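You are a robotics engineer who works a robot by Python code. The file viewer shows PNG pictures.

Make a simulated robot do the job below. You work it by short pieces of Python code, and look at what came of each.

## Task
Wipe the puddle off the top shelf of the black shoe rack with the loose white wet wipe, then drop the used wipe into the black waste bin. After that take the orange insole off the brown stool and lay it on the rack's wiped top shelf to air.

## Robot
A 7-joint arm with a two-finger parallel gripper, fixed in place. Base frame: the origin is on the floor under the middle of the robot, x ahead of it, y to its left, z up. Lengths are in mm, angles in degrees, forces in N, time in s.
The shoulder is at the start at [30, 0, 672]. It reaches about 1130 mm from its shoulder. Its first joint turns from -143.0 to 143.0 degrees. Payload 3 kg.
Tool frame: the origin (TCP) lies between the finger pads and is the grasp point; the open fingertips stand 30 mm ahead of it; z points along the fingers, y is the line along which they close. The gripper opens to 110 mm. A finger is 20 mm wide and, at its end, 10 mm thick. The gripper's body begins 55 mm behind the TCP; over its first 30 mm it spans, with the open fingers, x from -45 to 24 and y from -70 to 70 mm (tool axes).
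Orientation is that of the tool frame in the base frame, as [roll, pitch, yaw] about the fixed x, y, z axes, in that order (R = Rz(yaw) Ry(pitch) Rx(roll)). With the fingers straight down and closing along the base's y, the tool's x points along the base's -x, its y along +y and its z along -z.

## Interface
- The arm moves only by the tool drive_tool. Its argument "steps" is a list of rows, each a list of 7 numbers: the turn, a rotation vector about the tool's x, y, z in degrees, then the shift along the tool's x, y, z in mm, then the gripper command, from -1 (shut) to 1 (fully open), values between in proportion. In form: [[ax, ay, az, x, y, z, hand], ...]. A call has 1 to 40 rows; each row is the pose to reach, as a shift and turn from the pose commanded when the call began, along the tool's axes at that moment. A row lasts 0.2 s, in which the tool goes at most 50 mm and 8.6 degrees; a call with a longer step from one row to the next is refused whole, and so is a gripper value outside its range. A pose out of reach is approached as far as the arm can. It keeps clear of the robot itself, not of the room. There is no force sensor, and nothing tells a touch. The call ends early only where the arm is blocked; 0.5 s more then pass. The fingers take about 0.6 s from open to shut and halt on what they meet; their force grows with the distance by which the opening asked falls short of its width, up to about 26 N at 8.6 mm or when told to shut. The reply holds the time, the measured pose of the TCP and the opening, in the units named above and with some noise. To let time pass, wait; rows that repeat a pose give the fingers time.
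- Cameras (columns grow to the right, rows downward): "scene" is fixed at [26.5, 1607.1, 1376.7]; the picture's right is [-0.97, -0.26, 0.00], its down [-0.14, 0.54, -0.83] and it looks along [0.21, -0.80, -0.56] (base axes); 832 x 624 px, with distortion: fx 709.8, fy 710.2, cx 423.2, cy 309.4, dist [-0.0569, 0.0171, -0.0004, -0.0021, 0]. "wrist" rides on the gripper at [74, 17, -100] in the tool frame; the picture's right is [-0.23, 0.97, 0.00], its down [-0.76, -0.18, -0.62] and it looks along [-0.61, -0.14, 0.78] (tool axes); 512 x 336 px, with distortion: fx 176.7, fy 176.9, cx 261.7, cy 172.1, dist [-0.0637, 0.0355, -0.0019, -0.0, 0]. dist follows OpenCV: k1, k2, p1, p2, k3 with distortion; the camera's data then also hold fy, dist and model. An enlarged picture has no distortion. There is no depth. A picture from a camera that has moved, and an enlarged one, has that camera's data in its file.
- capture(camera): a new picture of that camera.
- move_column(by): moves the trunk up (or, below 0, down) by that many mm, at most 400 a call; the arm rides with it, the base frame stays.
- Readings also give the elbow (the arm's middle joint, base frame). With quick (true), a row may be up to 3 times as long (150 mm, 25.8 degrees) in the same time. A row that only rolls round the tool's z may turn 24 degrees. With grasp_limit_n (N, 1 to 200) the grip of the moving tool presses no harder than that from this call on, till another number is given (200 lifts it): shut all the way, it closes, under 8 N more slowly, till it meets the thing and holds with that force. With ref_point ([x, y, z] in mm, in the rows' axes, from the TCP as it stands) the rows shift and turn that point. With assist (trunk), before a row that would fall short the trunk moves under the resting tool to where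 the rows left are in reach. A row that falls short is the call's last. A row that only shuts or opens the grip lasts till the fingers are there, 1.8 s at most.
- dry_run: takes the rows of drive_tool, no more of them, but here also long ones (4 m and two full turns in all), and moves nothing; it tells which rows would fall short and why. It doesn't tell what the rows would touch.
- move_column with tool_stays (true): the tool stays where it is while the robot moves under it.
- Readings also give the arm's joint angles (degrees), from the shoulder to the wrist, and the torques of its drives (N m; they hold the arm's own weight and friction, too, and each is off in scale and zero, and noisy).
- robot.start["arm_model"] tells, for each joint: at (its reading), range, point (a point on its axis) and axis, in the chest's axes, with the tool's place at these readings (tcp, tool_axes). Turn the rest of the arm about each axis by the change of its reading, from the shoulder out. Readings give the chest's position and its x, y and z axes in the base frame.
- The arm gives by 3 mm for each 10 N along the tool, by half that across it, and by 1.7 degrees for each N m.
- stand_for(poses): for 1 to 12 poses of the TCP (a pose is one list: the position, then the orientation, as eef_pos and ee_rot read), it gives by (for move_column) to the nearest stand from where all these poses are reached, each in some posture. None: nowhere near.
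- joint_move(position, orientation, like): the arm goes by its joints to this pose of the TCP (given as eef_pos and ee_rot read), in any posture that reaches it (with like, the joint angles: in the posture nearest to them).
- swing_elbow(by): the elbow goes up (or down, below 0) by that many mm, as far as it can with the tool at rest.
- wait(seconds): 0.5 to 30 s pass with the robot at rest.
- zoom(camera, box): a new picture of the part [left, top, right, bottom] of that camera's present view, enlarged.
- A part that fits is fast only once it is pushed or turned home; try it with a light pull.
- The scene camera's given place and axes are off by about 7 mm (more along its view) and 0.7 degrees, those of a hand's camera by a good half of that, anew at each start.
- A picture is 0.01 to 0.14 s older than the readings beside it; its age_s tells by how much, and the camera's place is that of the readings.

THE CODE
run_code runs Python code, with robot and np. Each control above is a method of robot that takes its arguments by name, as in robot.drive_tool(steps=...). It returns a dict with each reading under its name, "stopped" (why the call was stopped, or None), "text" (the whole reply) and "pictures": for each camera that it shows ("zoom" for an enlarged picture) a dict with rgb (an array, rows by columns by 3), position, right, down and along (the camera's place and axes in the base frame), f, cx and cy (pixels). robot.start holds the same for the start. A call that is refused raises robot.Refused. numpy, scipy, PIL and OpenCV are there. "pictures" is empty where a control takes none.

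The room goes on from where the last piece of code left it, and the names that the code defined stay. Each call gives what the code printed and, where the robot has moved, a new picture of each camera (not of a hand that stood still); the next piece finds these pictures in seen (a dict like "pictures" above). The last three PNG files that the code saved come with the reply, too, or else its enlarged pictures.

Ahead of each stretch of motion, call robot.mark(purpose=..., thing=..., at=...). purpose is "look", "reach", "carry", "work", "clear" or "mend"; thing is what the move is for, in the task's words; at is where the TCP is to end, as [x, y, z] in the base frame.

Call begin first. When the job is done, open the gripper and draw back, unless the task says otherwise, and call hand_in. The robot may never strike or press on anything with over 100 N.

Request:
begin()

```text
The code runs in /workdir/runs/start0.
time_s: 0.0
eef_pos: [430.6, 195.3, 680.8]
ee_rot: [179.9, 0.1, 180.0]
opening: 110.0
joint angles: [-23.3, 8.0, -5.4, 29.4, 15.6, 13.1, 15.5]
joint torques: [-0.23, -8.76, 0.26, -5.2, 0.07, -0.1, -0.12]
elbow: [300.0, 158.0, 1117.7]
trunk travel left (down, up): [-50.0, 440.0]
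chest position: [-0.2, 0.0, 755.1]
chest axes: [[1.0, -0.0002, -0.0005], [0.0002, 1.0, 0.0], [0.0005, 0.0, 1.0]]
at 0 s; pictures: scene, wrist
```

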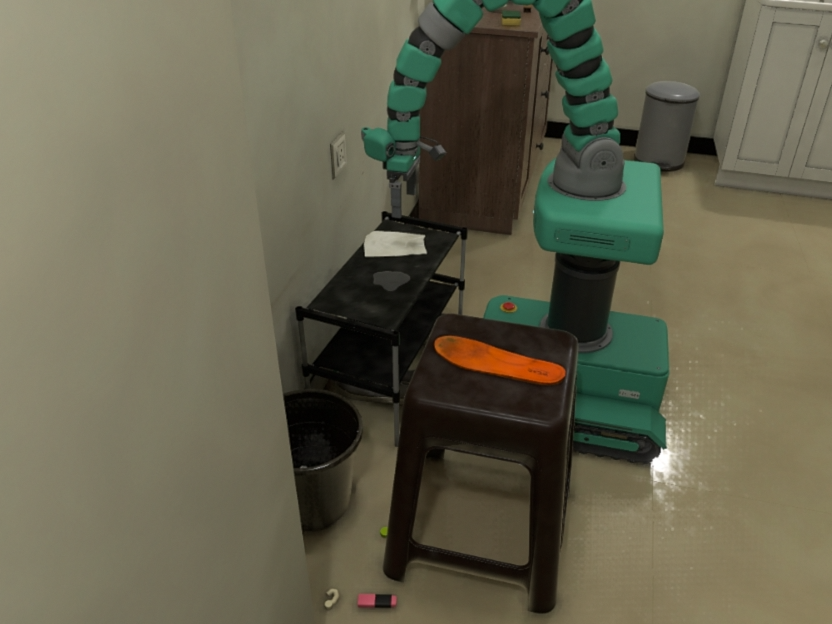

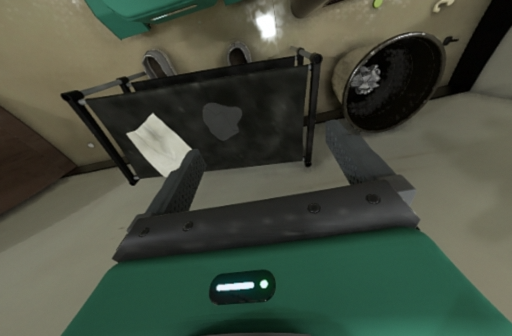

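```python
import numpy as np, cv2, json
from PIL import Image
print(robot.start.keys())
for k,v in robot.start.items():
    if k not in('pictures','text'): print(k,v)
for c,p in robot.start['pictures'].items():
    print(c,{k:v for k,v in p.items() if k!='rgb'})
z1=robot.zoom(camera='scene',box=[280,190,490,350])
z2=robot.zoom(camera='scene',box=[400,295,600,445])
z3=robot.zoom(camera='wrist',box=[50,30,340,220])
print({k:v for k,v in z1['pictures']['zoom'].items() if k!='rgb'}, z1['pictures']['zoom']['rgb'].shape)
```

```text
dict_keys(['stopped', 'text', 'time_s', 'eef_pos', 'ee_rot', 'opening', 'joint angles', 'joint torques', 'elbow', 'trunk travel left (down, up)', 'chest position', 'chest axes', 'pictures', 'arm_model'])
stopped None
time_s 0.0
eef_pos [430.6, 195.3, 680.8]
ee_rot [179.9, 0.1, 180.0]
opening 110.0
joint angles [-23.3, 8.0, -5.4, 29.4, 15.6, 13.1, 15.5]
joint torques [-0.23, -8.76, 0.26, -5.2, 0.07, -0.1, -0.12]
elbow [300.0, 158.0, 1117.7]
trunk travel left (down, up) [-50.0, 440.0]
chest position [-0.2, 0.0, 755.1]
chest axes [[1.0, -0.0002, -0.0005], [0.0002, 1.0, 0.0], [0.0005, 0.0, 1.0]]
arm_model {'at': [-23.33, 7.96, -5.39, 29.36, 15.64, 13.13, 15.54], 'range': [[-141.0, 141.0], [-24.0, 37.0], [-36.0, 36.0], [-17.0, 37.0], [-164.0, 164.0], [-39.0, 39.0], [-172.0, 172.0]], 'point': [[29.7, 0.0, -83.5], [56.9, 11.7, 142.0], [107.5, 41.0, 273.4], [299.9, 159.5, 361.9], [344.0, 171.7, 306.3], [429.1, 195.3, 122.9], [429.1, 195.3, 62.9]], 'axis': [[0.0005, 0.0, -1.0], [-1.188, 2.7548, -0.0005], [1.6797, 0.7242, -0.8087], [-1.8336, 3.4885, -0.6843], [0.6116, 0.1699, -0.7727], [-0.8029, 2.8906, 0.0], [0.0004, 0.0001, -1.0]], 'slides': [False, False, False, False, False, False, False], 'tcp': [429.1, 195.4, -72.1], 'tool_axes': [[-1.0, 0.0002, -0.0004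], [0.0002, 1.0, 0.0001], [0.0004, 0.0001, -1.0]]}
scene {'position': array([  26.5, 1607.1, 1376.7]), 'right': array([-0.9664, -0.2571,  0.    ]), 'down': array([-0.1434,  0.5389, -0.8301]), 'along': array([ 0.2134, -0.8022, -0.5577]), 'f': 709.8, 'cx': 423.2, 'cy': 309.4, 'fy': 710.2, 'dist': array([-0.0569,  0.0171, -0.0004, -0.0021,  0.    ]), 'model': 'radial', 'age_s': 0.038}
wrist {'position': array([355.7, 213.4, 780.2]), 'right': array([2.281e-01, 9.736e-01, 4.000e-04]), 'down': array([ 0.7616, -0.1788,  0.6228]), 'along': array([ 0.6065, -0.1417, -0.7824]), 'f': 176.7, 'cx': 261.7, 'cy': 172.1, 'fy': 176.9, 'dist': array([-0.0637,  0.0355, -0.0019, -0.    ,  0.    ]), 'model': 'radial', 'age_s': 0.032}
{'position': array([  26.5, 1607.1, 1376.7]), 'right': array([-0.9664, -0.2571,  0.    ]), 'down': array([-0.1434,  0.5389, -0.8301]), 'along': array([ 0.2134, -0.8022, -0.5577]), 'f': 2776.4, 'cx': 565.4, 'cy': 467.9, 'age_s': 0.038} (627, 832, 3)
at 0 s; pictures: 002_zoom.png, 003_zoom.png, 004_zoom.png
```

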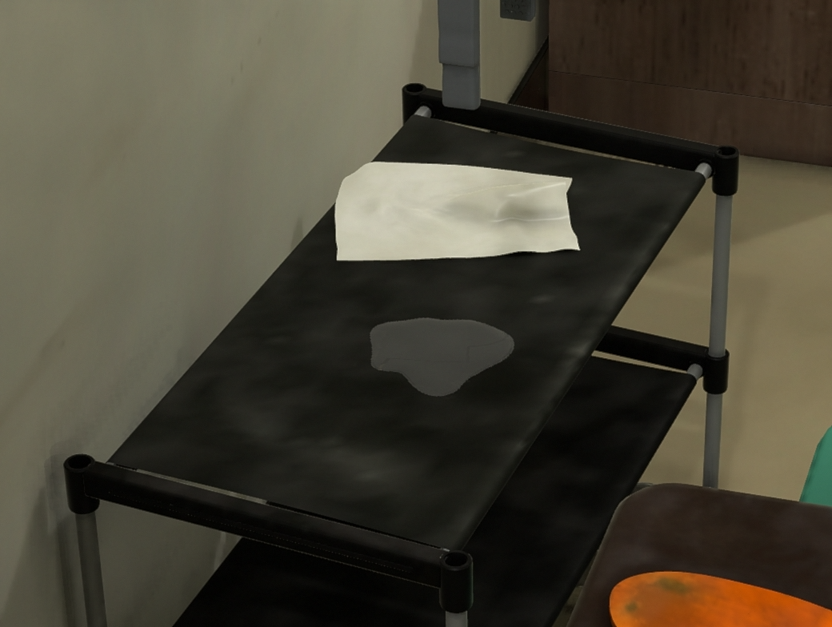

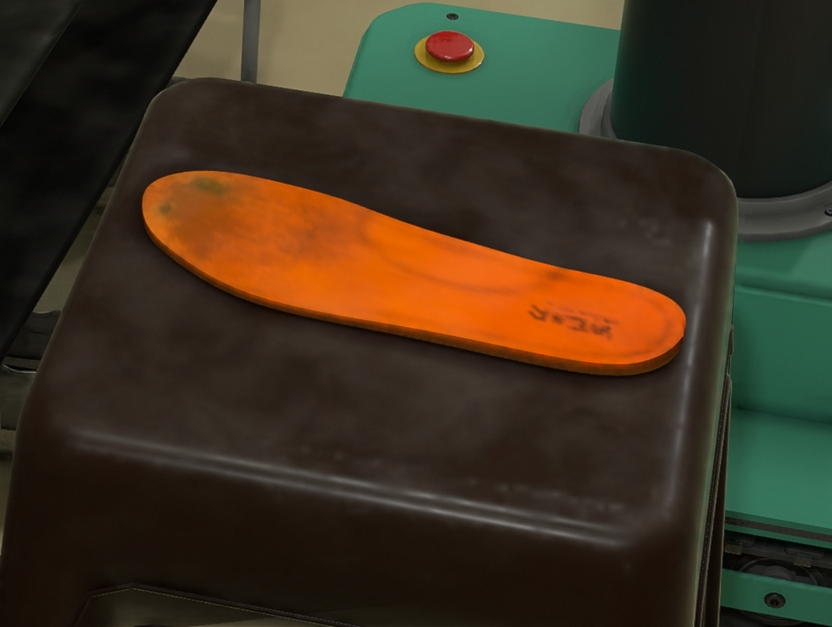

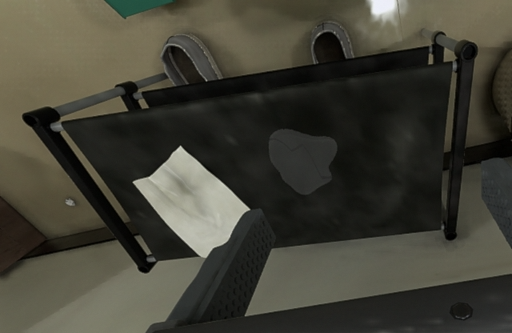

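```python
from scipy.spatial.transform import Rotation as Rot
def ray(p,uv):
    u,v=uv
    if 'dist' in p and p.get('dist') is not None:
        K=np.array([[p['f'],0,p['cx']],[0,p.get('fy',p['f']),p['cy']],[0,0,1]])
        x,y=cv2.undistortPointsIter(np.array([[[u,v]]],float),K,np.array(p['dist'],float),None,None,(3,50,1e-9))[0,0]
    else:
        x=(u-p['cx'])/p['f']; y=(v-p['cy'])/p['f']
    d=np.array(p['right'])*x+np.array(p['down'])*y+np.array(p['along'])
    return np.array(p['position'],float), d/np.linalg.norm(d)
def onz(p,uv,z):
    o,d=ray(p,uv); return o+d*(z-o[2])/d[2]
def tri(*obs):
    A=np.zeros((3,3));b=np.zeros(3);R=[ray(p,uv) for p,uv in obs]
    for o,d in R:
        M=np.eye(3)-np.outer(d,d);A+=M;b+=M@o
    X=np.linalg.solve(A,b)
    return X.round(1),[round(float(np.linalg.norm(np.cross(X-o,d))),1) for o,d in R]
def proj(p,X):
    X=np.atleast_2d(np.array(X,float))-p['position']
    c=np.stack([X@p['right'],X@p['down'],X@p['along']],1)
    x=c[:,0]/c[:,2];y=c[:,1]/c[:,2]
    if 'dist' in p and p.get('dist') is not None:
        k1,k2,p1,p2,k3=p['dist'];r2=x*x+y*y;f=1+k1*r2+k2*r2**2+k3*r2**3
        x,y=x*f+2*p1*x*y+p2*(r2+2*x*x), y*f+p1*(r2+2*y*y)+2*p2*x*y
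    return np.stack([x*p['f']+p['cx'],y*p.get('fy',p['f'])+p['cy']],1)
Z1=z1['pictures']['zoom'];Z2=z2['pictures']['zoom'];Z3=z3['pictures']['zoom']
S0=robot.start['pictures']['scene'];W0=robot.start['pictures']['wrist']
print({k:v for k,v in Z3.items() if k!='rgb'})
pairs={'post near-robot -y':((727,150),(40,115)),'post wall -y':((414,88),(146,264)),'post near-robot +y':((457,556),(469,48)),'post wall +y':((79,460),(450,235)),
'wipe c1':((572,178),(133,182)),'wipe c2':((579,250),(181,146)),'fabric -y near':((704,175),(61,122)),'fabric +y near':((449,550),(453,61)),'fabric +y wall':((108,460),(440,229)),'puddle':((440,352),(302,160))}
for k,(a,b) in pairs.items(): print(k,tri((Z1,a),(Z3,b)))
z4=robot.zoom(camera='scene',box=[325,215,445,305])
z5=robot.zoom(camera='wrist',box=[110,85,260,185])
z6=robot.zoom(camera='scene',box=[260,370,460,540])
```

```text
{'position': array([355.7, 213.4, 780.2]), 'right': array([2.281e-01, 9.736e-01, 4.000e-04]), 'down': array([ 0.7616, -0.1788,  0.6228]), 'along': array([ 0.6065, -0.1417, -0.7824]), 'f': 302.5, 'cx': 370.9, 'cy': 248.7, 'age_s': 0.032}
post near-robot -y (array([ 363.7, -111.9,  473.2]), [2.5, 2.5])
post wall -y (array([ 609.3, -214.5,  425.4]), [24.6, 24.6])
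post near-robot +y (array([425.3, 309.8, 398.4]), [13.7, 13.7])
post wall +y (array([685.6, 272.8, 387.8]), [19.0, 19.0])
wipe c1 (array([ 465. , -108.9,  436.5]), [12.6, 12.6])
wipe c2 (array([440.9, -33.4, 422.4]), [11.8, 11.8])
fabric -y near (array([ 378.1, -121.7,  447.6]), [6.1, 6.1])
fabric +y near (array([435. , 294.2, 390. ]), [13.9, 13.9])
fabric +y wall (array([672.9, 258.6, 381.9]), [18.1, 18.1])
puddle (array([502.4,  90.7, 398.2]), [14.8, 14.8])
at 0 s; pictures: 005_zoom.png, 006_zoom.png, 007_zoom.png
```

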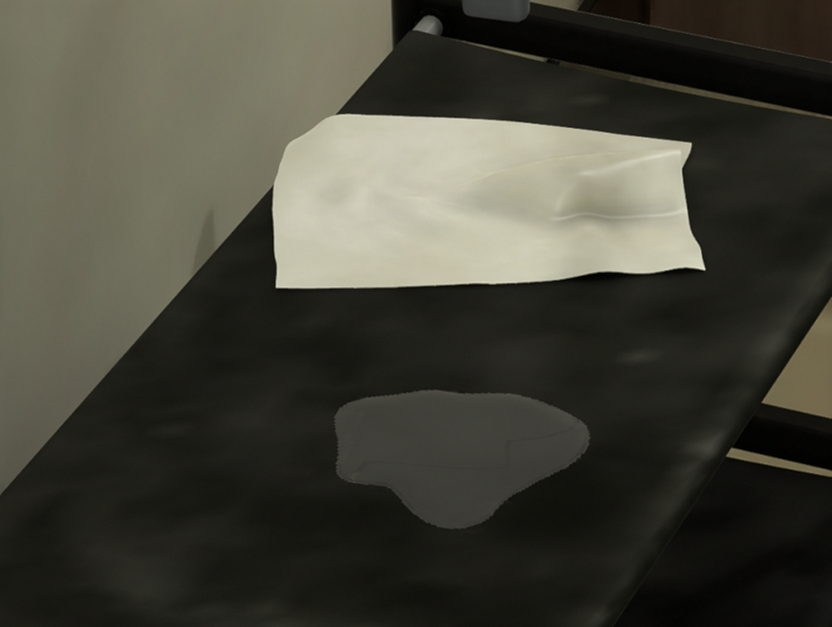

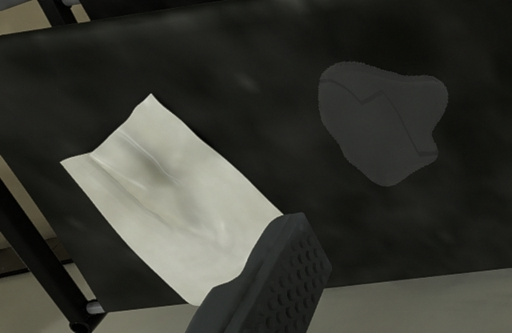

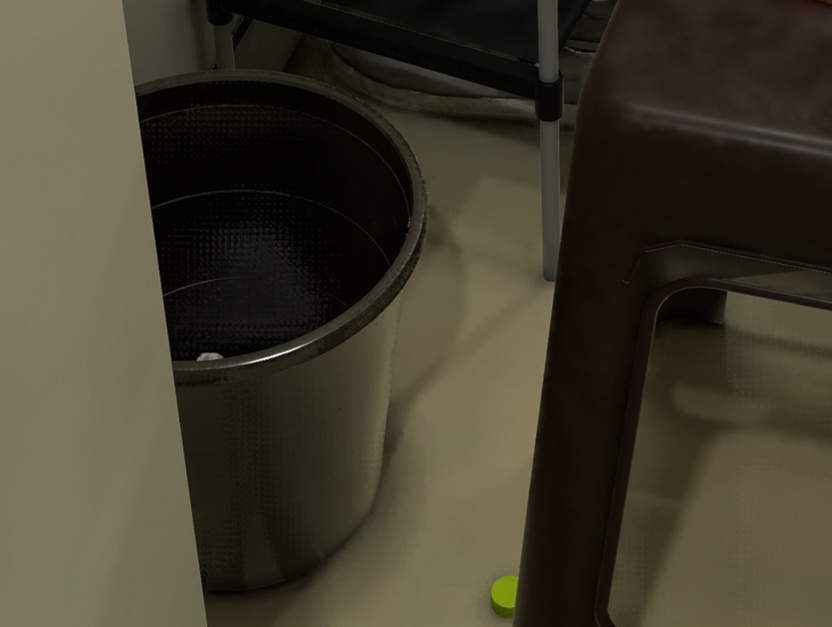

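```python
np.set_printoptions(suppress=True,precision=1)
for z in (380,420,460):
    print('z',z)
    for k,(a,b) in pairs.items(): print('  ',k,onz(Z1,a,z),onz(Z3,b,z))
# hand in the scene picture
tcp=np.array(robot.start['eef_pos'])
print(proj(S0,[tcp+[0,60,-30],tcp+[0,-60,-30],tcp]))
print(proj(W0,[tcp+[0,55,-30],tcp+[0,-55,-30],tcp]))
z7=robot.zoom(camera='scene',box=[340,110,470,230])
print(proj(z7['pictures']['zoom'],[tcp+[0,60,-30],tcp+[0,-60,-30],tcp,W0['position']]))
Image.fromarray(W0['rgb']).resize((1536,1008),Image.LANCZOS).save('w0.png')
Image.fromarray(z7['pictures']['zoom']['rgb']).save('z7.png')
```

```text
z 380
   post near-robot -y [ 400.4 -286.3  380. ] [ 363.4 -213.1  380. ]
   post wall -y [ 667.7 -327.2  380. ] [ 609.  -252.5  380. ]
   post near-robot +y [447.3 284.4 380. ] [414.3 311.4 380. ]
   post wall +y [714.1 245.4 380. ] [667.6 273.1 380. ]
   wipe c1 [ 504.9 -210.7  380. ] [ 468.4 -164.1  380. ]
   wipe c2 [ 471.5 -104.3  380. ] [438.1 -65.3 380. ]
   fabric -y near [ 408.7 -241.4  380. ] [ 376.3 -194.7  380. ]
   fabric +y near [453.9 279.6 380. ] [422.8 293.4 380. ]
   fabric +y wall [696.  240.6 380. ] [651.9 258.3 380. ]
   puddle [527.7  57.7 380. ] [493.   84.4 380. ]
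z 420
   post near-robot -y [ 385.4 -210.3  420. ] [ 362.6 -170.5  420. ]
   post wall -y [ 642.  -249.6  420. ] [ 583.7 -206.   420. ]
   post near-robot +y [430.4 337.5 420. ] [408.5 301.6 420. ]
   post wall +y [686.5 300.1 420. ] [636.4 267.2 420. ]
   wipe c1 [ 485.7 -137.8  420. ] [ 457.2 -126.4  420. ]
   wipe c2 [453.7 -35.6 420. ] [429.9 -37.4 420. ]
   fabric -y near [ 393.4 -167.2  420. ] [ 374.3 -153.9  420. ]
   fabric +y near [436.7 332.9 420. ] [416.1 285.4 420. ]
   fabric +y wall [669.1 295.4 420. ] [622.3 253.8 420. ]
   puddle [507.6 119.9 420. ] [479.3  97.3 420. ]
z 460
   post near-robot -y [ 370.4 -134.3  460. ] [ 361.9 -127.9  460. ]
   post wall -y [ 616.3 -172.   460. ] [ 558.4 -159.4  460. ]
   post near-robot +y [413.5 390.6 460. ] [402.6 291.8 460. ]
   post wall +y [658.9 354.7 460. ] [605.2 261.2 460. ]
   wipe c1 [466.5 -64.8 460. ] [445.9 -88.7 460. ]
   wipe c2 [435.8  33.  460. ] [421.6  -9.6 460. ]
   fabric -y near [378. -93. 460.] [ 372.2 -113.1  460. ]
   fabric +y near [419.6 386.2 460. ] [409.4 277.4 460. ]
   fabric +y wall [642.2 350.3 460. ] [592.7 249.3 460. ]
   puddle [487.5 182.1 460. ] [465.6 110.2 460. ]
[[403.8 226.6]
 [418.  203.9]
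 [411.  203. ]]
[[327.2 134.7]
 [201.2 160.3]
 [260.9 169.8]]
[[409.8 609.2]
 [483.6 491.4]
 [447.1 486.4]
 [607.6 304.9]]
at 0 s; pictures: w0.png, z7.png
```

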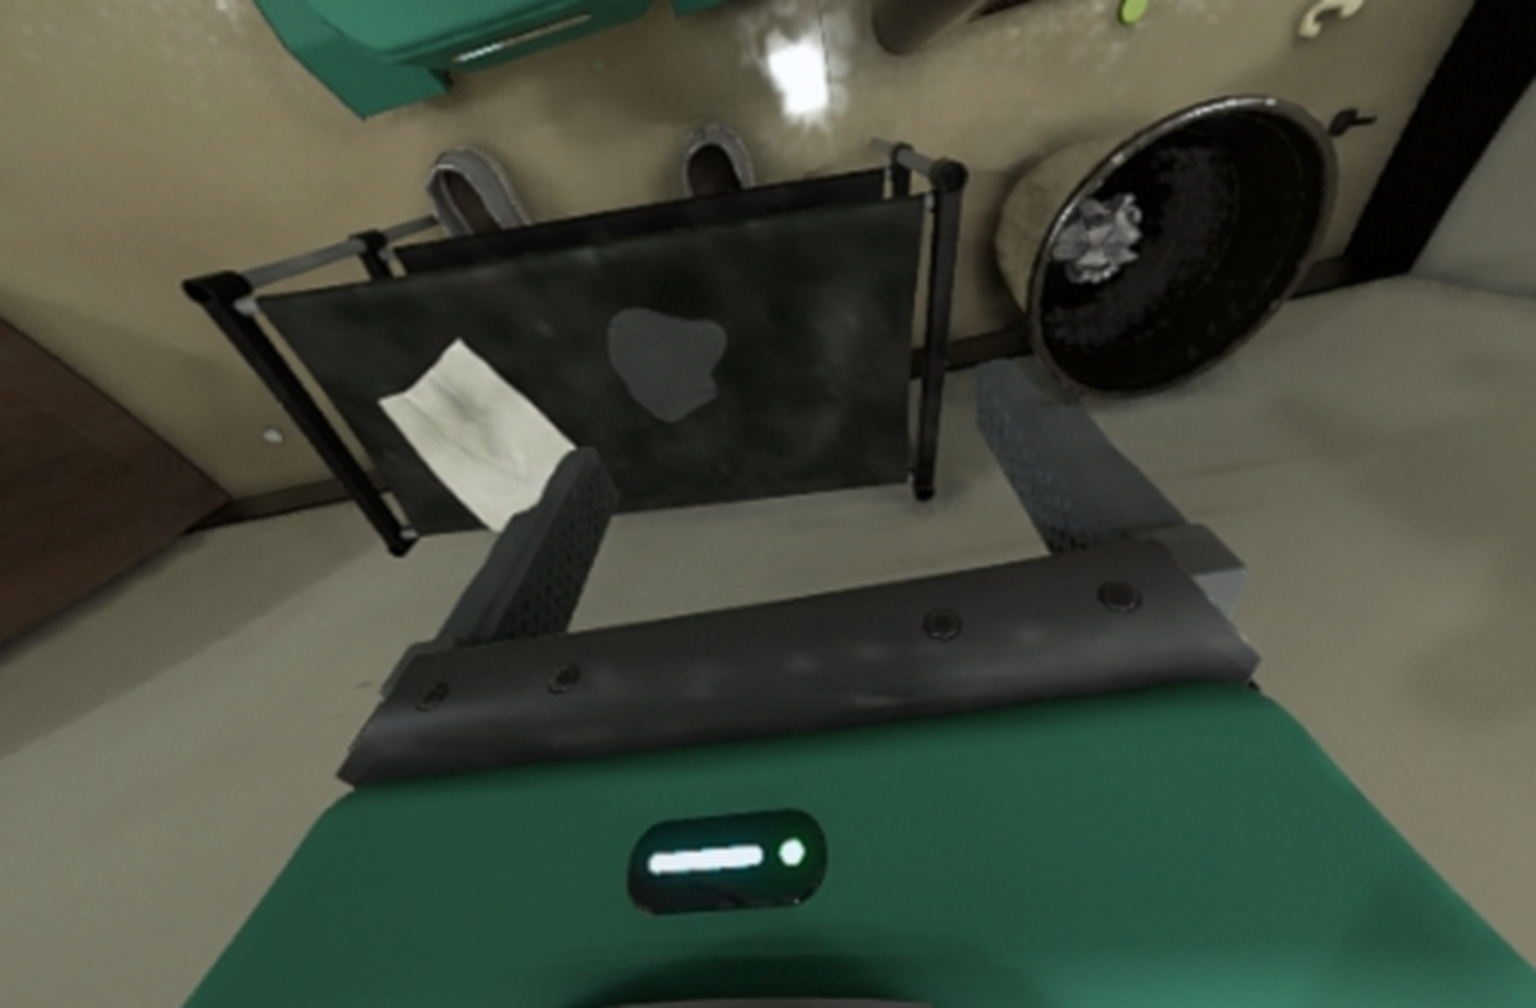

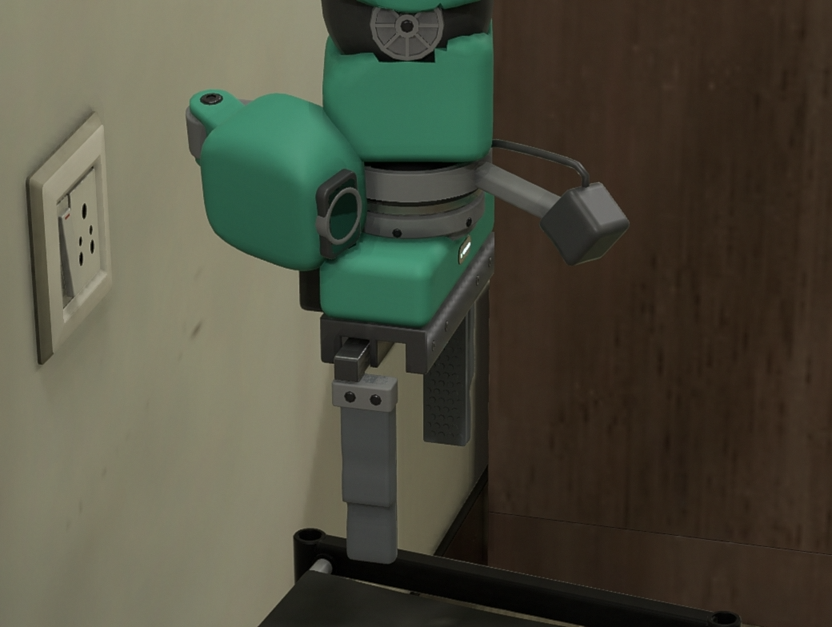

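```python
def zm(cam,box,name=None,scale=1):
    p=robot.zoom(camera=cam,box=box)['pictures']['zoom']
    if name:
        im=Image.fromarray(p['rgb'])
        if scale!=1: im=im.resize((im.width*scale,im.height*scale),Image.LANCZOS)
        im.save(name)
    return p
Z7=z7['pictures']['zoom'];Z4=z4['pictures']['zoom'];Z5=z5['pictures']['zoom'];Z6=z6['pictures']['zoom']
Z8=zm('scene',[300,500,460,620],'a.png')
Z9=zm('wrist',[280,0,470,125],'b.png',2)
Z10=zm('wrist',[165,100,365,200],'c.png',2)
```

```text
at 0 s; pictures: a.png, b.png, c.png
```

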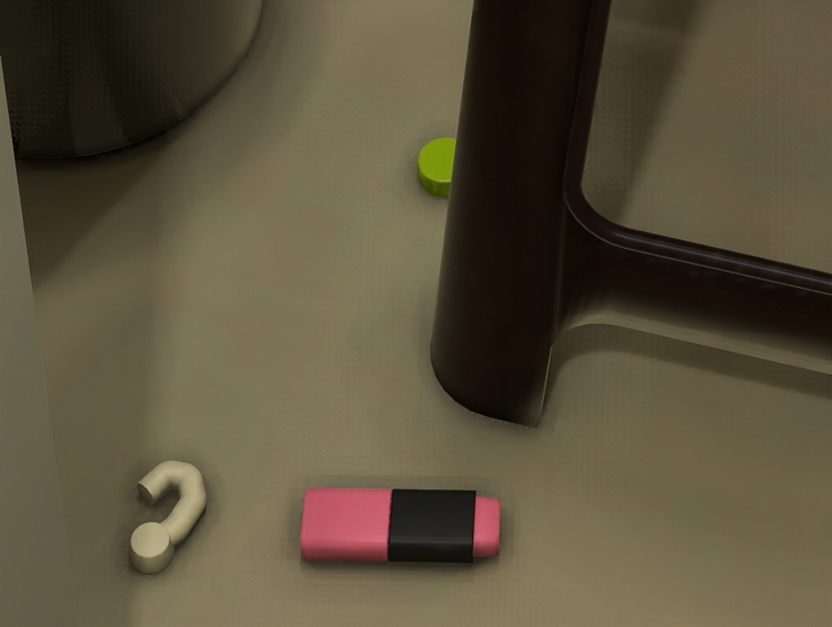

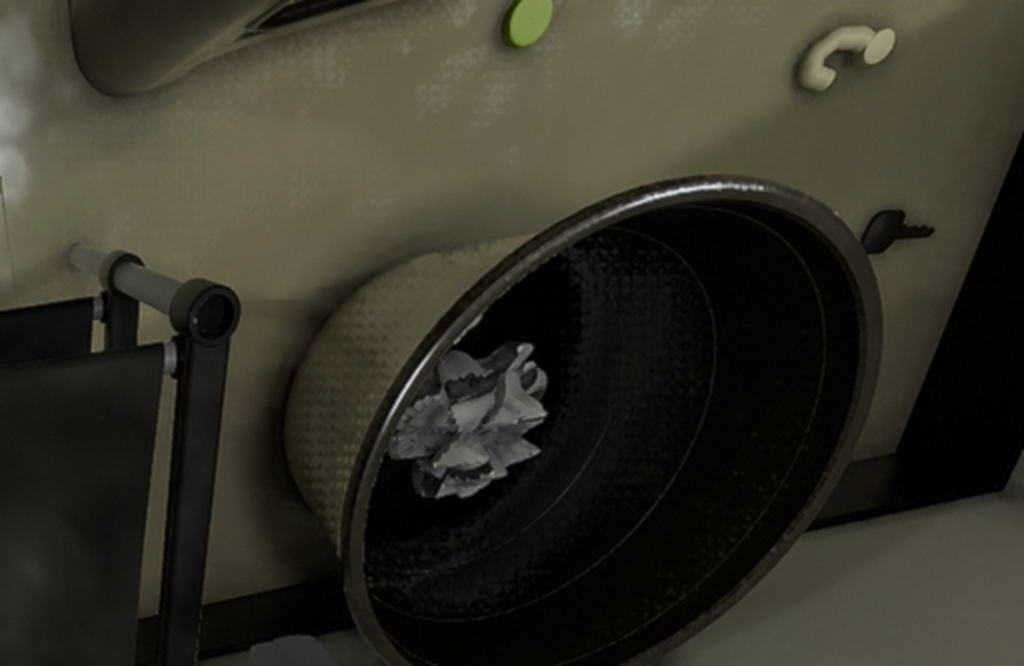

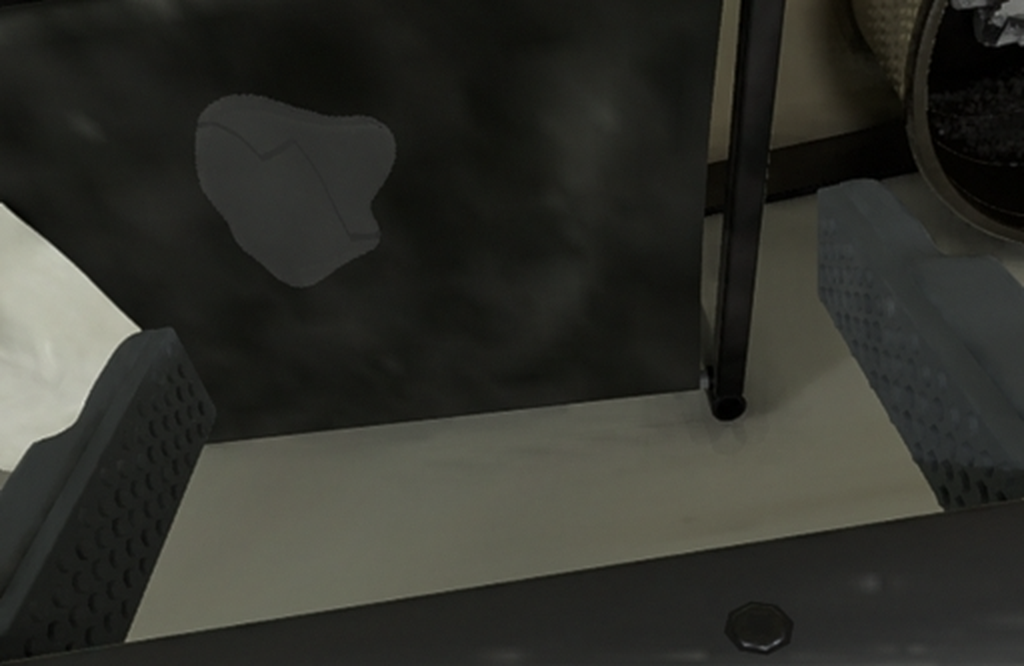

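```python
from scipy.optimize import least_squares
def Rtool(r): return Rot.from_euler('xyz',r,degrees=True).as_matrix()
def corr(p,d):
    # d: rot vec (deg) in camera axes, shift (mm) in camera axes
    A=np.stack([p['right'],p['down'],p['along']],1)
    U,_,Vt=np.linalg.svd(A);A=U@Vt
    A2=A@Rot.from_rotvec(np.radians(d[:3])).as_matrix()
    q=dict(p);q['right'],q['down'],q['along']=A2.T;q['position']=np.array(p['position'])+A@d[3:6]
    return q
R0=Rtool(robot.start['ee_rot'])
T=lambda v: tcp+R0@np.array(v,float)
h=lambda u,v:((u+.5)/2-.5,(v+.5)/2-.5)
# (cam, pic, uv, sigma px)
known=[('s',Z7,(372,561),3,T([0,65,30])),('s',Z7,(445,443),3,T([0,-55,30])),
 ('w',Z10,h(172,327),4,T([10,-55,30])),('w',Z10,h(217,412),4,T([-10,-55,30])),('w',Z10,h(818,188),4,T([10,55,30])),('w',Z10,h(819,292),4,T([-10,55,30]))]
pts={
'hook':[('s',Z8,(150,540),2),('w',Z9,h(880,46),1.5)],
'cap':[('s',Z8,(446,160),3),('w',Z9,h(529,18),1.5)],
'foot':[('s',Z6,(551,277),3),('w',Z9,h(77,257),3)],
'pNp':[('s',Z1,(457,557),1.5),('w',Z9,h(213,314),1.5)],
'pWp':[('s',Z1,(79,461),1.5),('w',Z10,h(729,407),1.5)],
'pNm':[('s',Z1,(727,150),1.5),('w',Z3,(32,119),3)],
'pWm':[('s',Z1,(414,88),1.5),('w',Z3,(144,268),2)],
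'w1':[('s',Z4,(691,143),2),('w',Z5,(60,162),1.5)],
'w2':[('s',Z4,(705,270),2),('w',Z5,(151,94),1.5)],
'fWp':[('s',Z1,(108,461),2),('w',Z10,h(699,388),1.5)],
'fWm':[('s',Z4,(414,32),3),('w',Z5,(105,312),2)],
'pud1':[('s',Z4,(455,528),6),('w',Z10,h(388,128),3)],
}
def fit(pts,known,extra=None,verbose=True):
    names=list(pts)
    X0=[tri(*[(o[1],o[2]) for o in pts[n]])[0] for n in names]
    def res(x):
        D={'s':x[:6],'w':x[6:12]};P=dict(zip(names,x[12:].reshape(-1,3)))
        r=[*(x[:3]/0.6),*(x[3:5]/5),x[5]/9,*(x[6:9]/0.35),*(x[9:12]/3)]
        for c,p,uv,s,X in known: r+=list((proj(corr(p,D[c]),X)[0]-uv)/s)
        for n in names:
            for c,p,uv,s in pts[n]: r+=list((proj(corr(p,D[c]),P[n])[0]-uv)/s)
        if extra: r+=extra(P)
        return np.array(r)
    s=least_squares(res,np.r_[np.zeros(12),np.ravel(X0)],loss='soft_l1',f_scale=2)
    C=np.linalg.inv(s.jac.T@s.jac);sd=np.sqrt(np.diag(C))
    P=dict(zip(names,s.x[12:].reshape(-1,3)))
    if verbose:
        print('s',s.x[:6].round(2).tolist(),'w',s.x[6:12].round(2).tolist(),'cost',s.cost)
        for i,n in enumerate(names): print(n,P[n],sd[12+3*i:15+3*i])
        print(s.fun)
    return s.x[:6],s.x[6:12],P
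def extra(P):
    zs=[P[k][2] for k in('pNp','pWp','pNm','pWm')]
    return [(z-np.mean(zs))/0.7 for z in zs]+[P['foot'][2]/2,(P['cap'][2]-12)/4,(P['hook'][2]-15)/6,(P['fWp'][2]-P['fWm'][2])/1,(P['pud1'][2]-P['fWm'][2])/2,*((P['foot'][:2]-P['pNp'][:2])/2)]
dS,dW,P=fit(pts,known,extra)
```

```text
s [-0.74, 0.62, -0.22, -1.13, 1.23, 5.25] w [-0.18, 0.23, -0.02, -0.35, 2.66, -2.86] cost 5.158892133956587
hook [428.2 808.1  12.5] [3.7 3.7 3. ]
cap [366.3 595.2  11.3] [3.3 3.3 2.7]
foot [421.6 313.6  -0. ] [2.5 2.5 1.8]
pNp [420.5 313.4 375.8] [1.6 1.7 1.6]
pWp [679.6 277.6 375.7] [2.1 2.1 1.7]
pNm [ 369.  -237.8  375.8] [2.1 4.6 1.8]
pWm [ 627.5 -273.2  375.8] [2.5 4.5 1.8]
w1 [ 475.5 -179.1  367.4] [2.2 5.4 3.8]
w2 [443.5 -76.1 367.9] [1.7 3.4 2.9]
fWp [667.2 262.3 367.4] [2.1 2.2 2.2]
fWm [ 619.1 -246.1  367.3] [2.5 4.3 2.3]
pud1 [485.6 133.3 367.3] [2.3 3.1 2.7]
[-1.2  1.  -0.4 -0.2  0.2  0.6 -0.5  0.6 -0.1 -0.1  0.9 -1.  -0.6 -0.1
 -0.  -0.2 -0.4 -0.5 -0.   0.1  0.1 -0.4  0.   0.4 -0.1 -0.1  0.  -0.2
 -0.  -0.1  0.1 -0.   0.3 -0.1 -0.2 -0.6 -0.   0.2 -0.   0.3  0.3 -0.
  0.3  0.7 -0.   0.3 -0.5  0.4  0.1  0.2 -0.   0.7  0.1  0.   0.1  0.1
 -0.2 -0.  -0.1 -0.2  0.   0.2 -0.1  0.1 -0.1 -0.5  0.2 -0.5  0.4  0.1
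  0.2  0.4  0.1 -0.2  0.1  0.  -0.  -0.2 -0.4  0.1 -0.   0.6  0.1]
at 0 s; pictures: none, as the robot has not moved
```

```python
cs=lambda p:corr(p,dS); cw=lambda p:corr(p,dW)
def ortho(p,z,x0,x1,y0,y1,s=2):
    # image rows: +x up ; columns: +y left
    xs=np.arange(x1,x0,-1/s);ys=np.arange(y1,y0,-1/s)
    XX,YY=np.meshgrid(xs,ys,indexing='ij')
    uv=proj(p,np.stack([XX.ravel(),YY.ravel(),np.full(XX.size,z)],1)).astype(np.float32)
    im=cv2.remap(p['rgb'],uv[:,0].reshape(XX.shape),uv[:,1].reshape(XX.shape),cv2.INTER_CUBIC)
    im=(255*(im/255.)**0.7).astype(np.uint8).copy()
    for x in range(int(np.ceil(x0/50))*50,int(x1),50):
        r=int((x1-x)*s);cv2.line(im,(0,r),(im.shape[1],r),(0,160,255),1);cv2.putText(im,str(x),(2,r-2),0,0.4,(255,255,0),1)
    for y in range(int(np.ceil(y0/50))*50,int(y1),50):
        c=int((y1-y)*s);cv2.line(im,(c,0),(c,im.shape[0]),(0,160,255),1);cv2.putText(im,str(y),(c+2,12),0,0.4,(255,255,0),1)
    return im
a=ortho(cs(Z1),367,340,720,-300,340,1.6);b=ortho(cw(Z3),367,340,720,-300,340,1.6)
Image.fromarray(np.vstack([a,b])).save('a.png')
# bin rim
rimS=[(137,92),(230,70),(330,88),(400,135),(427,205),(410,270),(350,330),(270,362),(178,372)]
rimW=[(345,560),(360,460),(420,350),(500,265),(600,202),(710,177),(810,200),(868,260),(882,340),(855,450),(790,550),(700,635)]
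def f(x):
    r=[]
    for p,L in ((cs(Z6),rimS),(cw(Z9),[h(*q) for q in rimW])):
        for uv in L: r.append(np.linalg.norm(onz(p,uv,x[2])[:2]-x[:2])-x[3])
    return r
s=least_squares(f,[550,500,280,130]);print('bin',s.x,s.fun)
zm('scene',[370,300,600,624],'b.png')
```

```text
bin [567.7 547.9 246.4 132.3] [-4.4  1.  -1.2 -1.  -0.4  1.5  1.7 -1.5 -3.6 -0.   1.2  1.4  1.8  1.3
 -0.9 -2.1 -0.9 -0.2  1.5  1.7  3.2]
at 0 s; pictures: a.png, b.png
```

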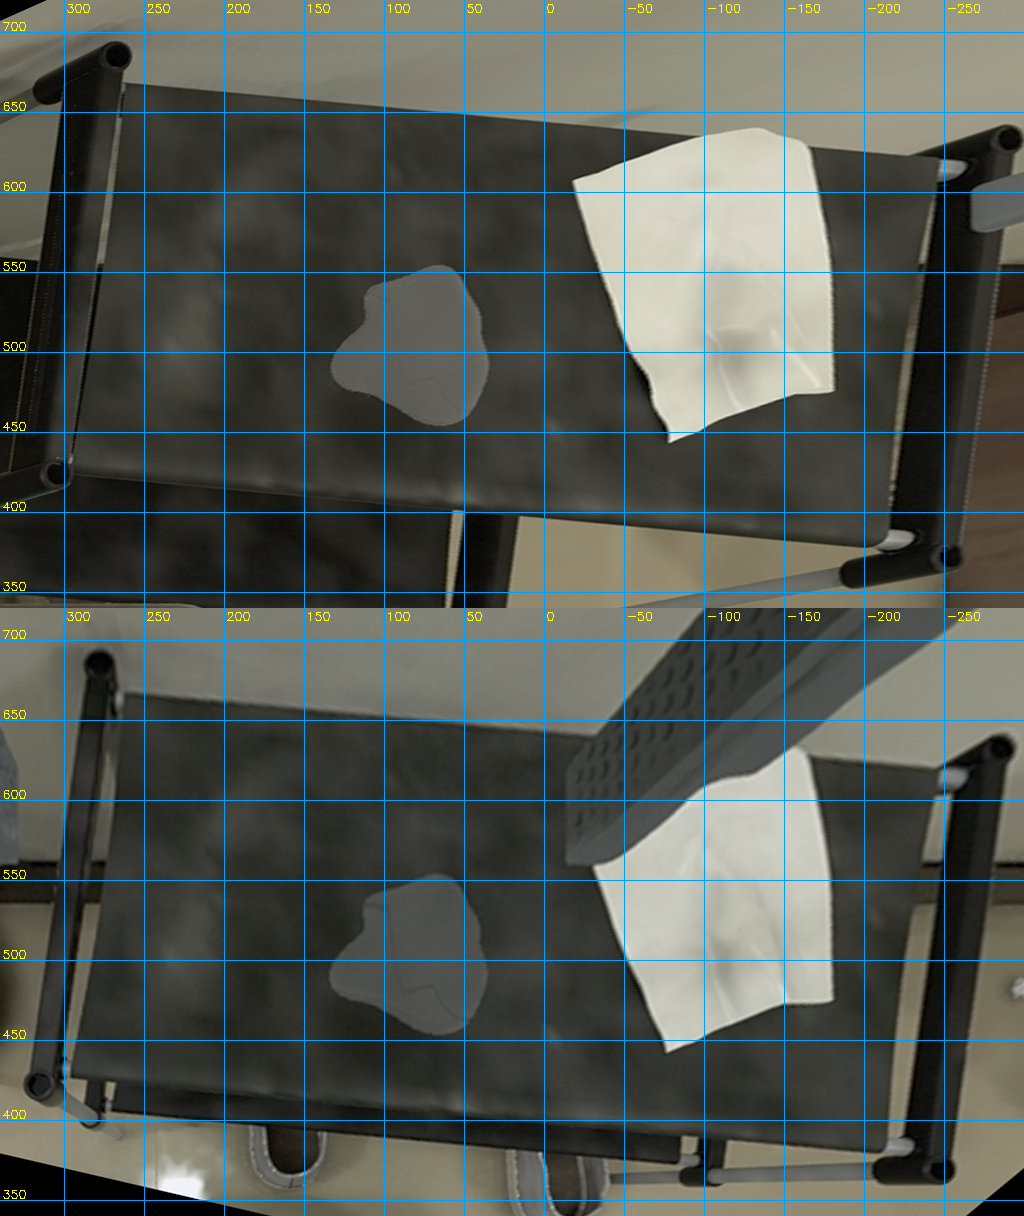

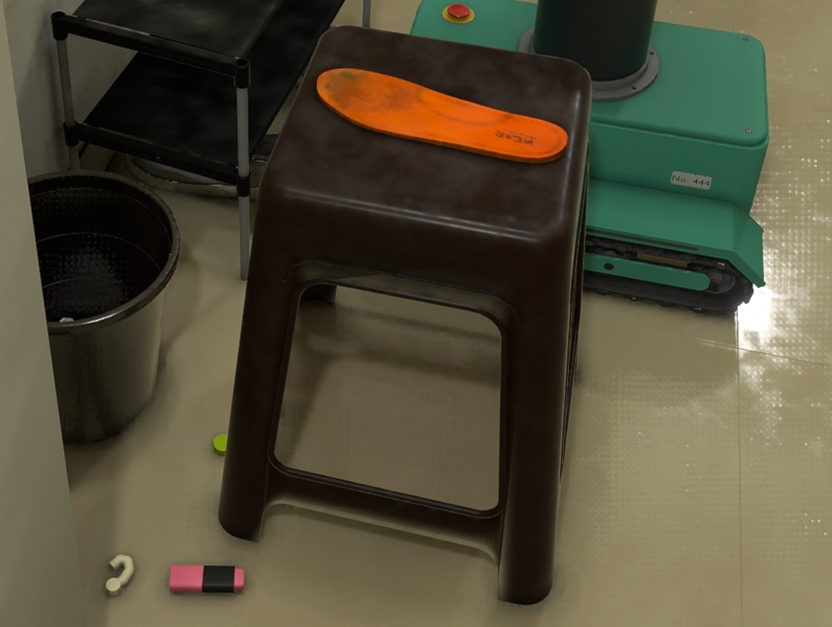

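```python
print('kink',tri((cs(Z4),(682,166)),(cw(Z5),(90,153))))
Z11=zm('scene',[385,222,435,262],'a.png')
Z12=zm('wrist',[120,108,200,180],'b.png',2)
ZS=zm('scene',[370,300,600,624])
for uv in [(219,520),(255,541),(500,600),(530,604),(552,590),(335,303)]: print('foot',onz(cs(ZS),uv,0))
print('foot wrist',onz(cw(Z9),h(110,95),0))
for z in (430,450,470): print(z,[onz(cs(Z2),uv,z)[:2] for uv in [(143,205),(686,330),(70,435),(660,540),(185,80),(725,165)]])
# wall base
for uv in [(200,530),(330,500),(960,370),(1300,300),(1410,275)]: print('wall',onz(cw(W0),((uv[0]+.5)/3-.5,(uv[1]+.5)/3-.5),80))
for poses in ([[530,-112,397,180,0,-167],[500,160,397,180,0,-167]],[[568,548,400,180,0,-140]],[[170,640,490,180,0,180]],[[520,50,400,180,0,90]],[[520,50,400,180,0,-90]]):
    try: print(poses,robot.stand_for(poses=poses)['text'])
    except Exception as e: print(e)
```

```text
kink (array([ 471. , -143.3,  376.1]), [0.6, 0.6])
foot [342.7 692.3   0. ]
foot [294.8 708.    0. ]
foot [ 14.  709.3   0. ]
foot [-18.5 705.6   0. ]
foot [-40.3 682.5   0. ]
foot [289.8 326.6   0. ]
foot wrist [343.8 344.8   0. ]
430 [array([304.4, 403.1]), array([ 17.4, 431.7]), array([295.1, 587.5]), array([ 15.5, 586.2]), array([309., 285.]), array([  9.5, 286.2])]
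450 [array([298.5, 428.6]), array([ 17.6, 456.6]), array([289.5, 609.1]), array([ 15.7, 607.8]), array([303.1, 313. ]), array([  9.9, 314.2])]
470 [array([292.7, 454. ]), array([ 17.9, 481.4]), array([283.8, 630.6]), array([ 16. , 629.4]), array([297.1, 341. ]), array([ 10.3, 342.1])]
wall [ 700.  -930.6   80. ]
wall [ 694.  -659.2   80. ]
wall [703.9 385.7  80. ]
wall [706.2 826.1  80. ]
wall [707.  941.5  80. ]
[[530, -112, 397, 180, 0, -167], [500, 160, 397, 180, 0, -167]] by: 0.0
[[568, 548, 400, 180, 0, -140]] by: None
[[170, 640, 490, 180, 0, 180]] by: 0.0
[[520, 50, 400, 180, 0, 90]] by: 0.0
[[520, 50, 400, 180, 0, -90]] by: 0.0
at 0 s; pictures: scene, wrist, a.png, b.png
```

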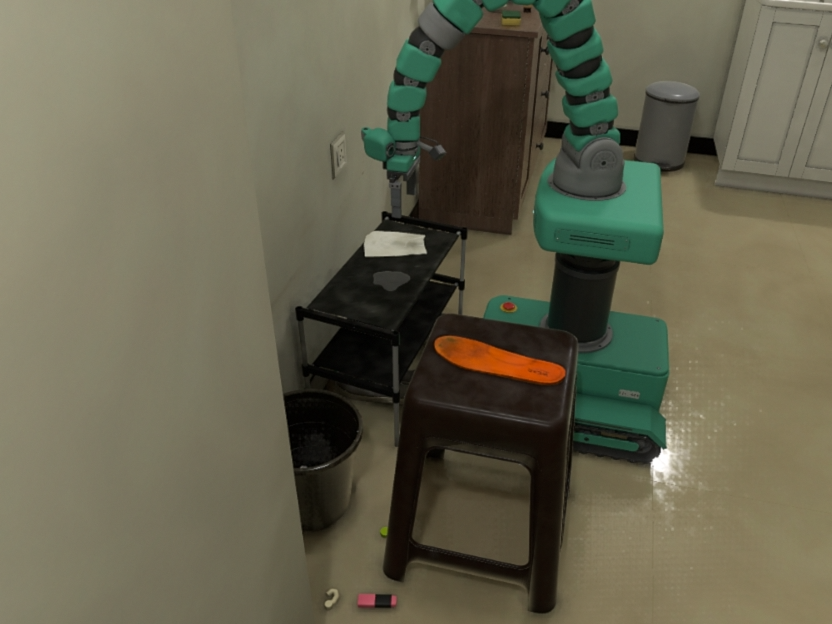

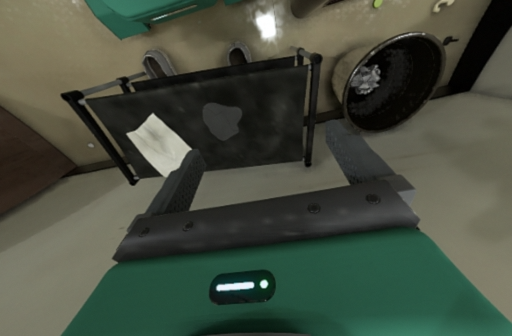

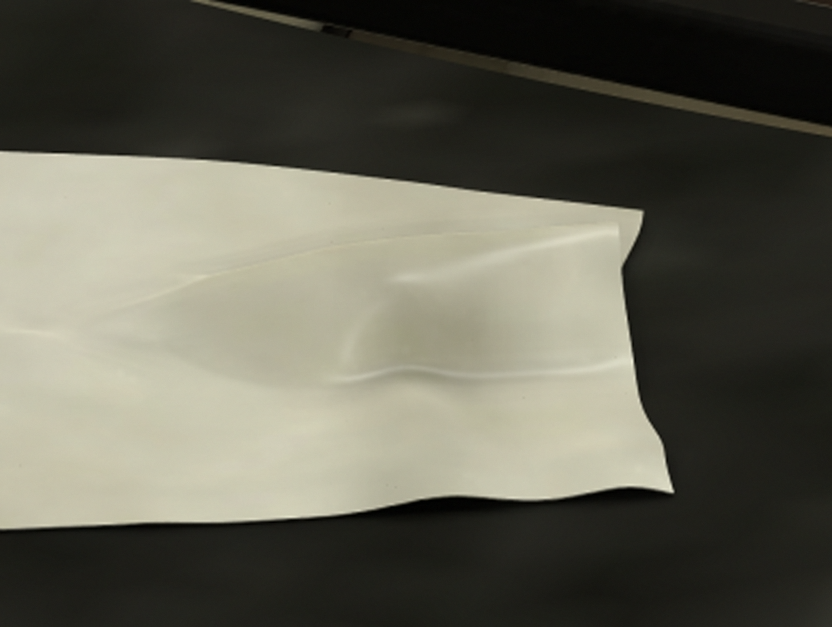

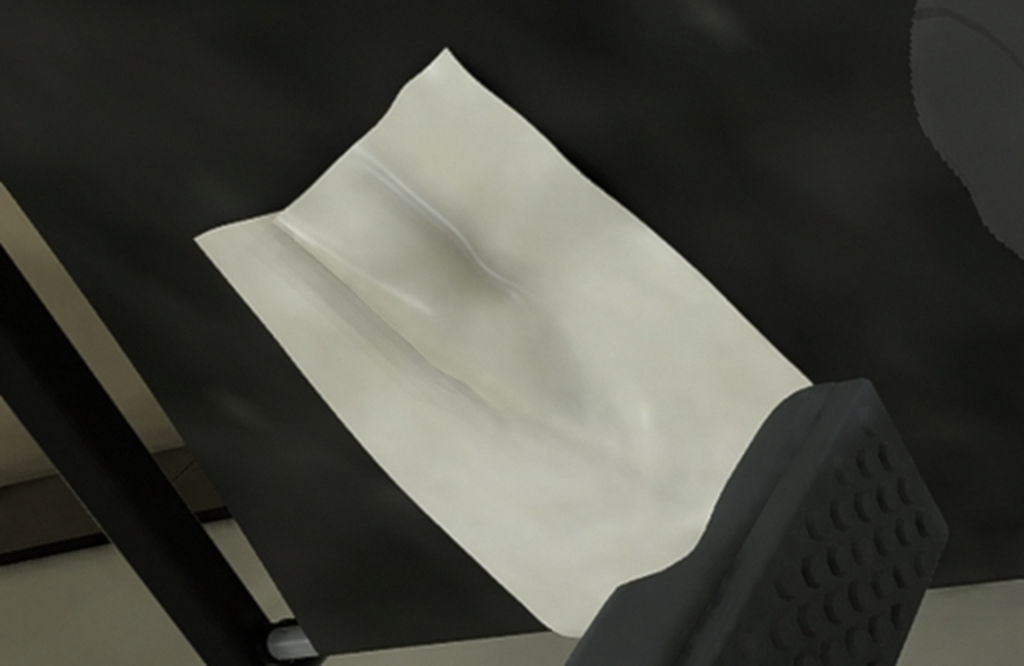

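```python
from scipy.spatial.transform import Slerp
from scipy.interpolate import CubicSpline, PchipInterpolator
print('ridge',tri((cs(Z11),(619,224)),(cw(Z12),h(277,213))), tri((cs(Z11),(395,279)),(cw(Z12),h(430,314))))
CMD={'p':np.array([430.0,195.4,682.0]),'R':Rtool([180,0,180]),'g':1.0}
def G(mm): return float(np.clip(mm/55-1,-1,1))
def Rdown(yaw,lean=0,az=0):
    # fingers down, turned by yaw from the start's; then leaned so that they point toward azimuth az
    R=Rtool([180,0,180+yaw])
    ax=np.array([np.sin(np.radians(az)),-np.cos(np.radians(az)),0])
    return Rot.from_rotvec(ax*np.radians(lean)).as_matrix()@R
def row(p,R,g,base=None):
    b=base or CMD
    return [*np.degrees(Rot.from_matrix(b['R'].T@R).as_rotvec()),*(b['R'].T@(np.array(p,float)-b['p'])),float(np.clip(g,-1,1))]
def path(wps,v=40,w=7,base=None,ease=True,n=None):
    b=base or CMD
    Ps=[b['p']]+[np.array(x[0],float) for x in wps];Rs=[b['R']]+[x[1] for x in wps];Gs=[b['g']]+[x[2] for x in wps]
    d=[max(np.linalg.norm(Ps[i+1]-Ps[i])/v,np.degrees(Rot.from_matrix(Rs[i].T@Rs[i+1]).magnitude())/w,1e-3) for i in range(len(wps))]
    s=np.r_[0,np.cumsum(d)];fp=PchipInterpolator(s,np.array(Ps));sl=Slerp(s,Rot.from_matrix(np.array(Rs)))
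    N=n or int(np.ceil(s[-1]+(1.5 if ease else 0)))
    while True:
        inc=np.ones(N)
        if ease and N>=4: inc[0]=0.5;inc[-1]=0.35;inc[-2]=0.75
        t=np.minimum(np.cumsum(inc)/inc.sum()*s[-1],s[-1])
        out=[(fp(x),sl(x).as_matrix(),float(np.interp(x,s,Gs))) for x in t]
        L=[(b['p'],b['R'],0)]+out
        if all(np.linalg.norm(L[i+1][0]-L[i][0])<49 and np.degrees(Rot.from_matrix(L[i][1].T@L[i+1][1]).magnitude())<8.4 for i in range(N)): return out
        N+=1
def dry(poses,base=None):
    return robot.dry_run(steps=[row(*x,base=base) for x in poses])['text']
LOG=[]
def go(poses,**kw):
    r=robot.drive_tool(steps=[row(*x) for x in poses],**kw)
    CMD.update(p=np.array(poses[-1][0],float),R=poses[-1][1],g=poses[-1][2])
    LOG.append((dict(CMD),r))
    print(r['text']);print('cmd',CMD['p'],'err',np.array(r['eef_pos'])-CMD['p'],'rot err',np.degrees(Rot.from_matrix(Rtool(r['ee_rot'])@CMD['R'].T).as_rotvec()).round(2).tolist())
    return r
Rg=Rdown(13)
p1=path([([500,-40,540],Rdown(11),G(80)),([522,-115,455],Rg,G(70))])
print(len(p1),dry(p1))
print(dry(p1+[([522,-115,397],Rg,-1),([490,170,397],Rg,-1),([500,200,520],Rg,-1),([560,540,450],Rdown(30,20,45),-1)]))
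for lean in (5,10,15,20,25,30):
  for z in (400,450,500):
    R=Rdown(30,lean,45)
    print(lean,z,robot.stand_for(poses=[[560,540,z,*Rot.from_matrix(R).as_euler('xyz',degrees=True)]])['text'])
```

```text
ridge (array([ 467.1, -129.5,  391.9]), [0.3, 0.3]) (array([ 507.3, -118.2,  380.3]), [0.4, 0.4])
12 every row is in reach
every row is in reach
5 400 by: 0.0
5 450 by: 0.0
5 500 by: 0.0
10 400 by: 0.0
10 450 by: 0.0
10 500 by: 0.0
15 400 by: 0.0
15 450 by: 0.0
15 500 by: 0.0
20 400 by: 0.0
20 450 by: 0.0
20 500 by: 0.0
25 400 by: 0.0
25 450 by: 0.0
25 500 by: 0.0
30 400 by: 0.0
30 450 by: 0.0
30 500 by: 0.0
at 0 s; pictures: scene, wrist
```

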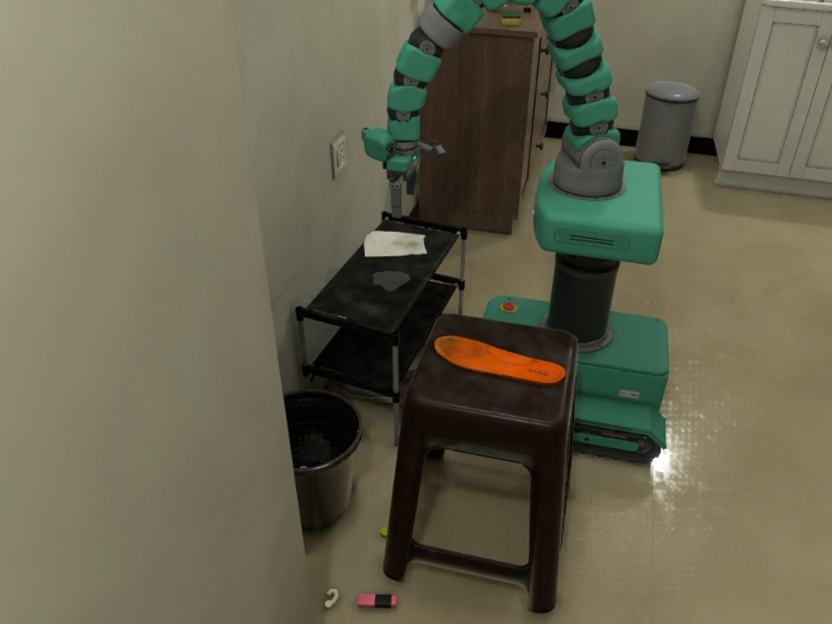

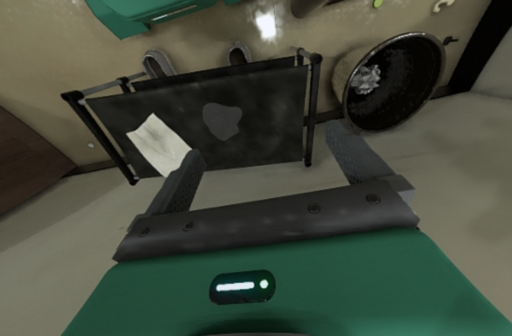

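```python
Rg=Rdown(14)
robot.mark(purpose='reach',thing='white wet wipe',at=[525,-114,397])
r=go(path([([505,-50,545],Rdown(12),G(64)),([525,-114,445],Rg,G(54))]))
W1=r['pictures'].get('wrist');S1=r['pictures'].get('scene')
Z13=zm('wrist',[130,20,400,200],'a.png',2)
Z14=zm('scene',[330,170,480,290],'b.png')
```

```text
time_s: 3.5
eef_pos: [525.2, -112.5, 444.4]
ee_rot: [-179.9, -0.1, -166.1]
opening: 54.1
joint angles: [10.4, 20.0, 3.2, 25.7, -11.2, 5.7, -19.2]
joint torques: [-0.3, -11.26, -0.94, -2.79, 0.05, -0.1, -0.15]
elbow: [465.2, -103.8, 913.2]
joints allow a turn about the tool's z of: [220.0, -170.0]
trunk travel left (down, up): [-50.0, 440.0]
chest position: [0.0, 0.0, 755.1]
chest axes: [[1.0, -0.0002, -0.0006], [0.0002, 1.0, 0.0], [0.0006, 0.0, 1.0]]
cmd [ 525. -114.  445.] err [ 0.2  1.5 -0.6] rot err [-0.12, 0.07, -0.1]
at 4 s; pictures: scene, wrist, a.png, b.png
```

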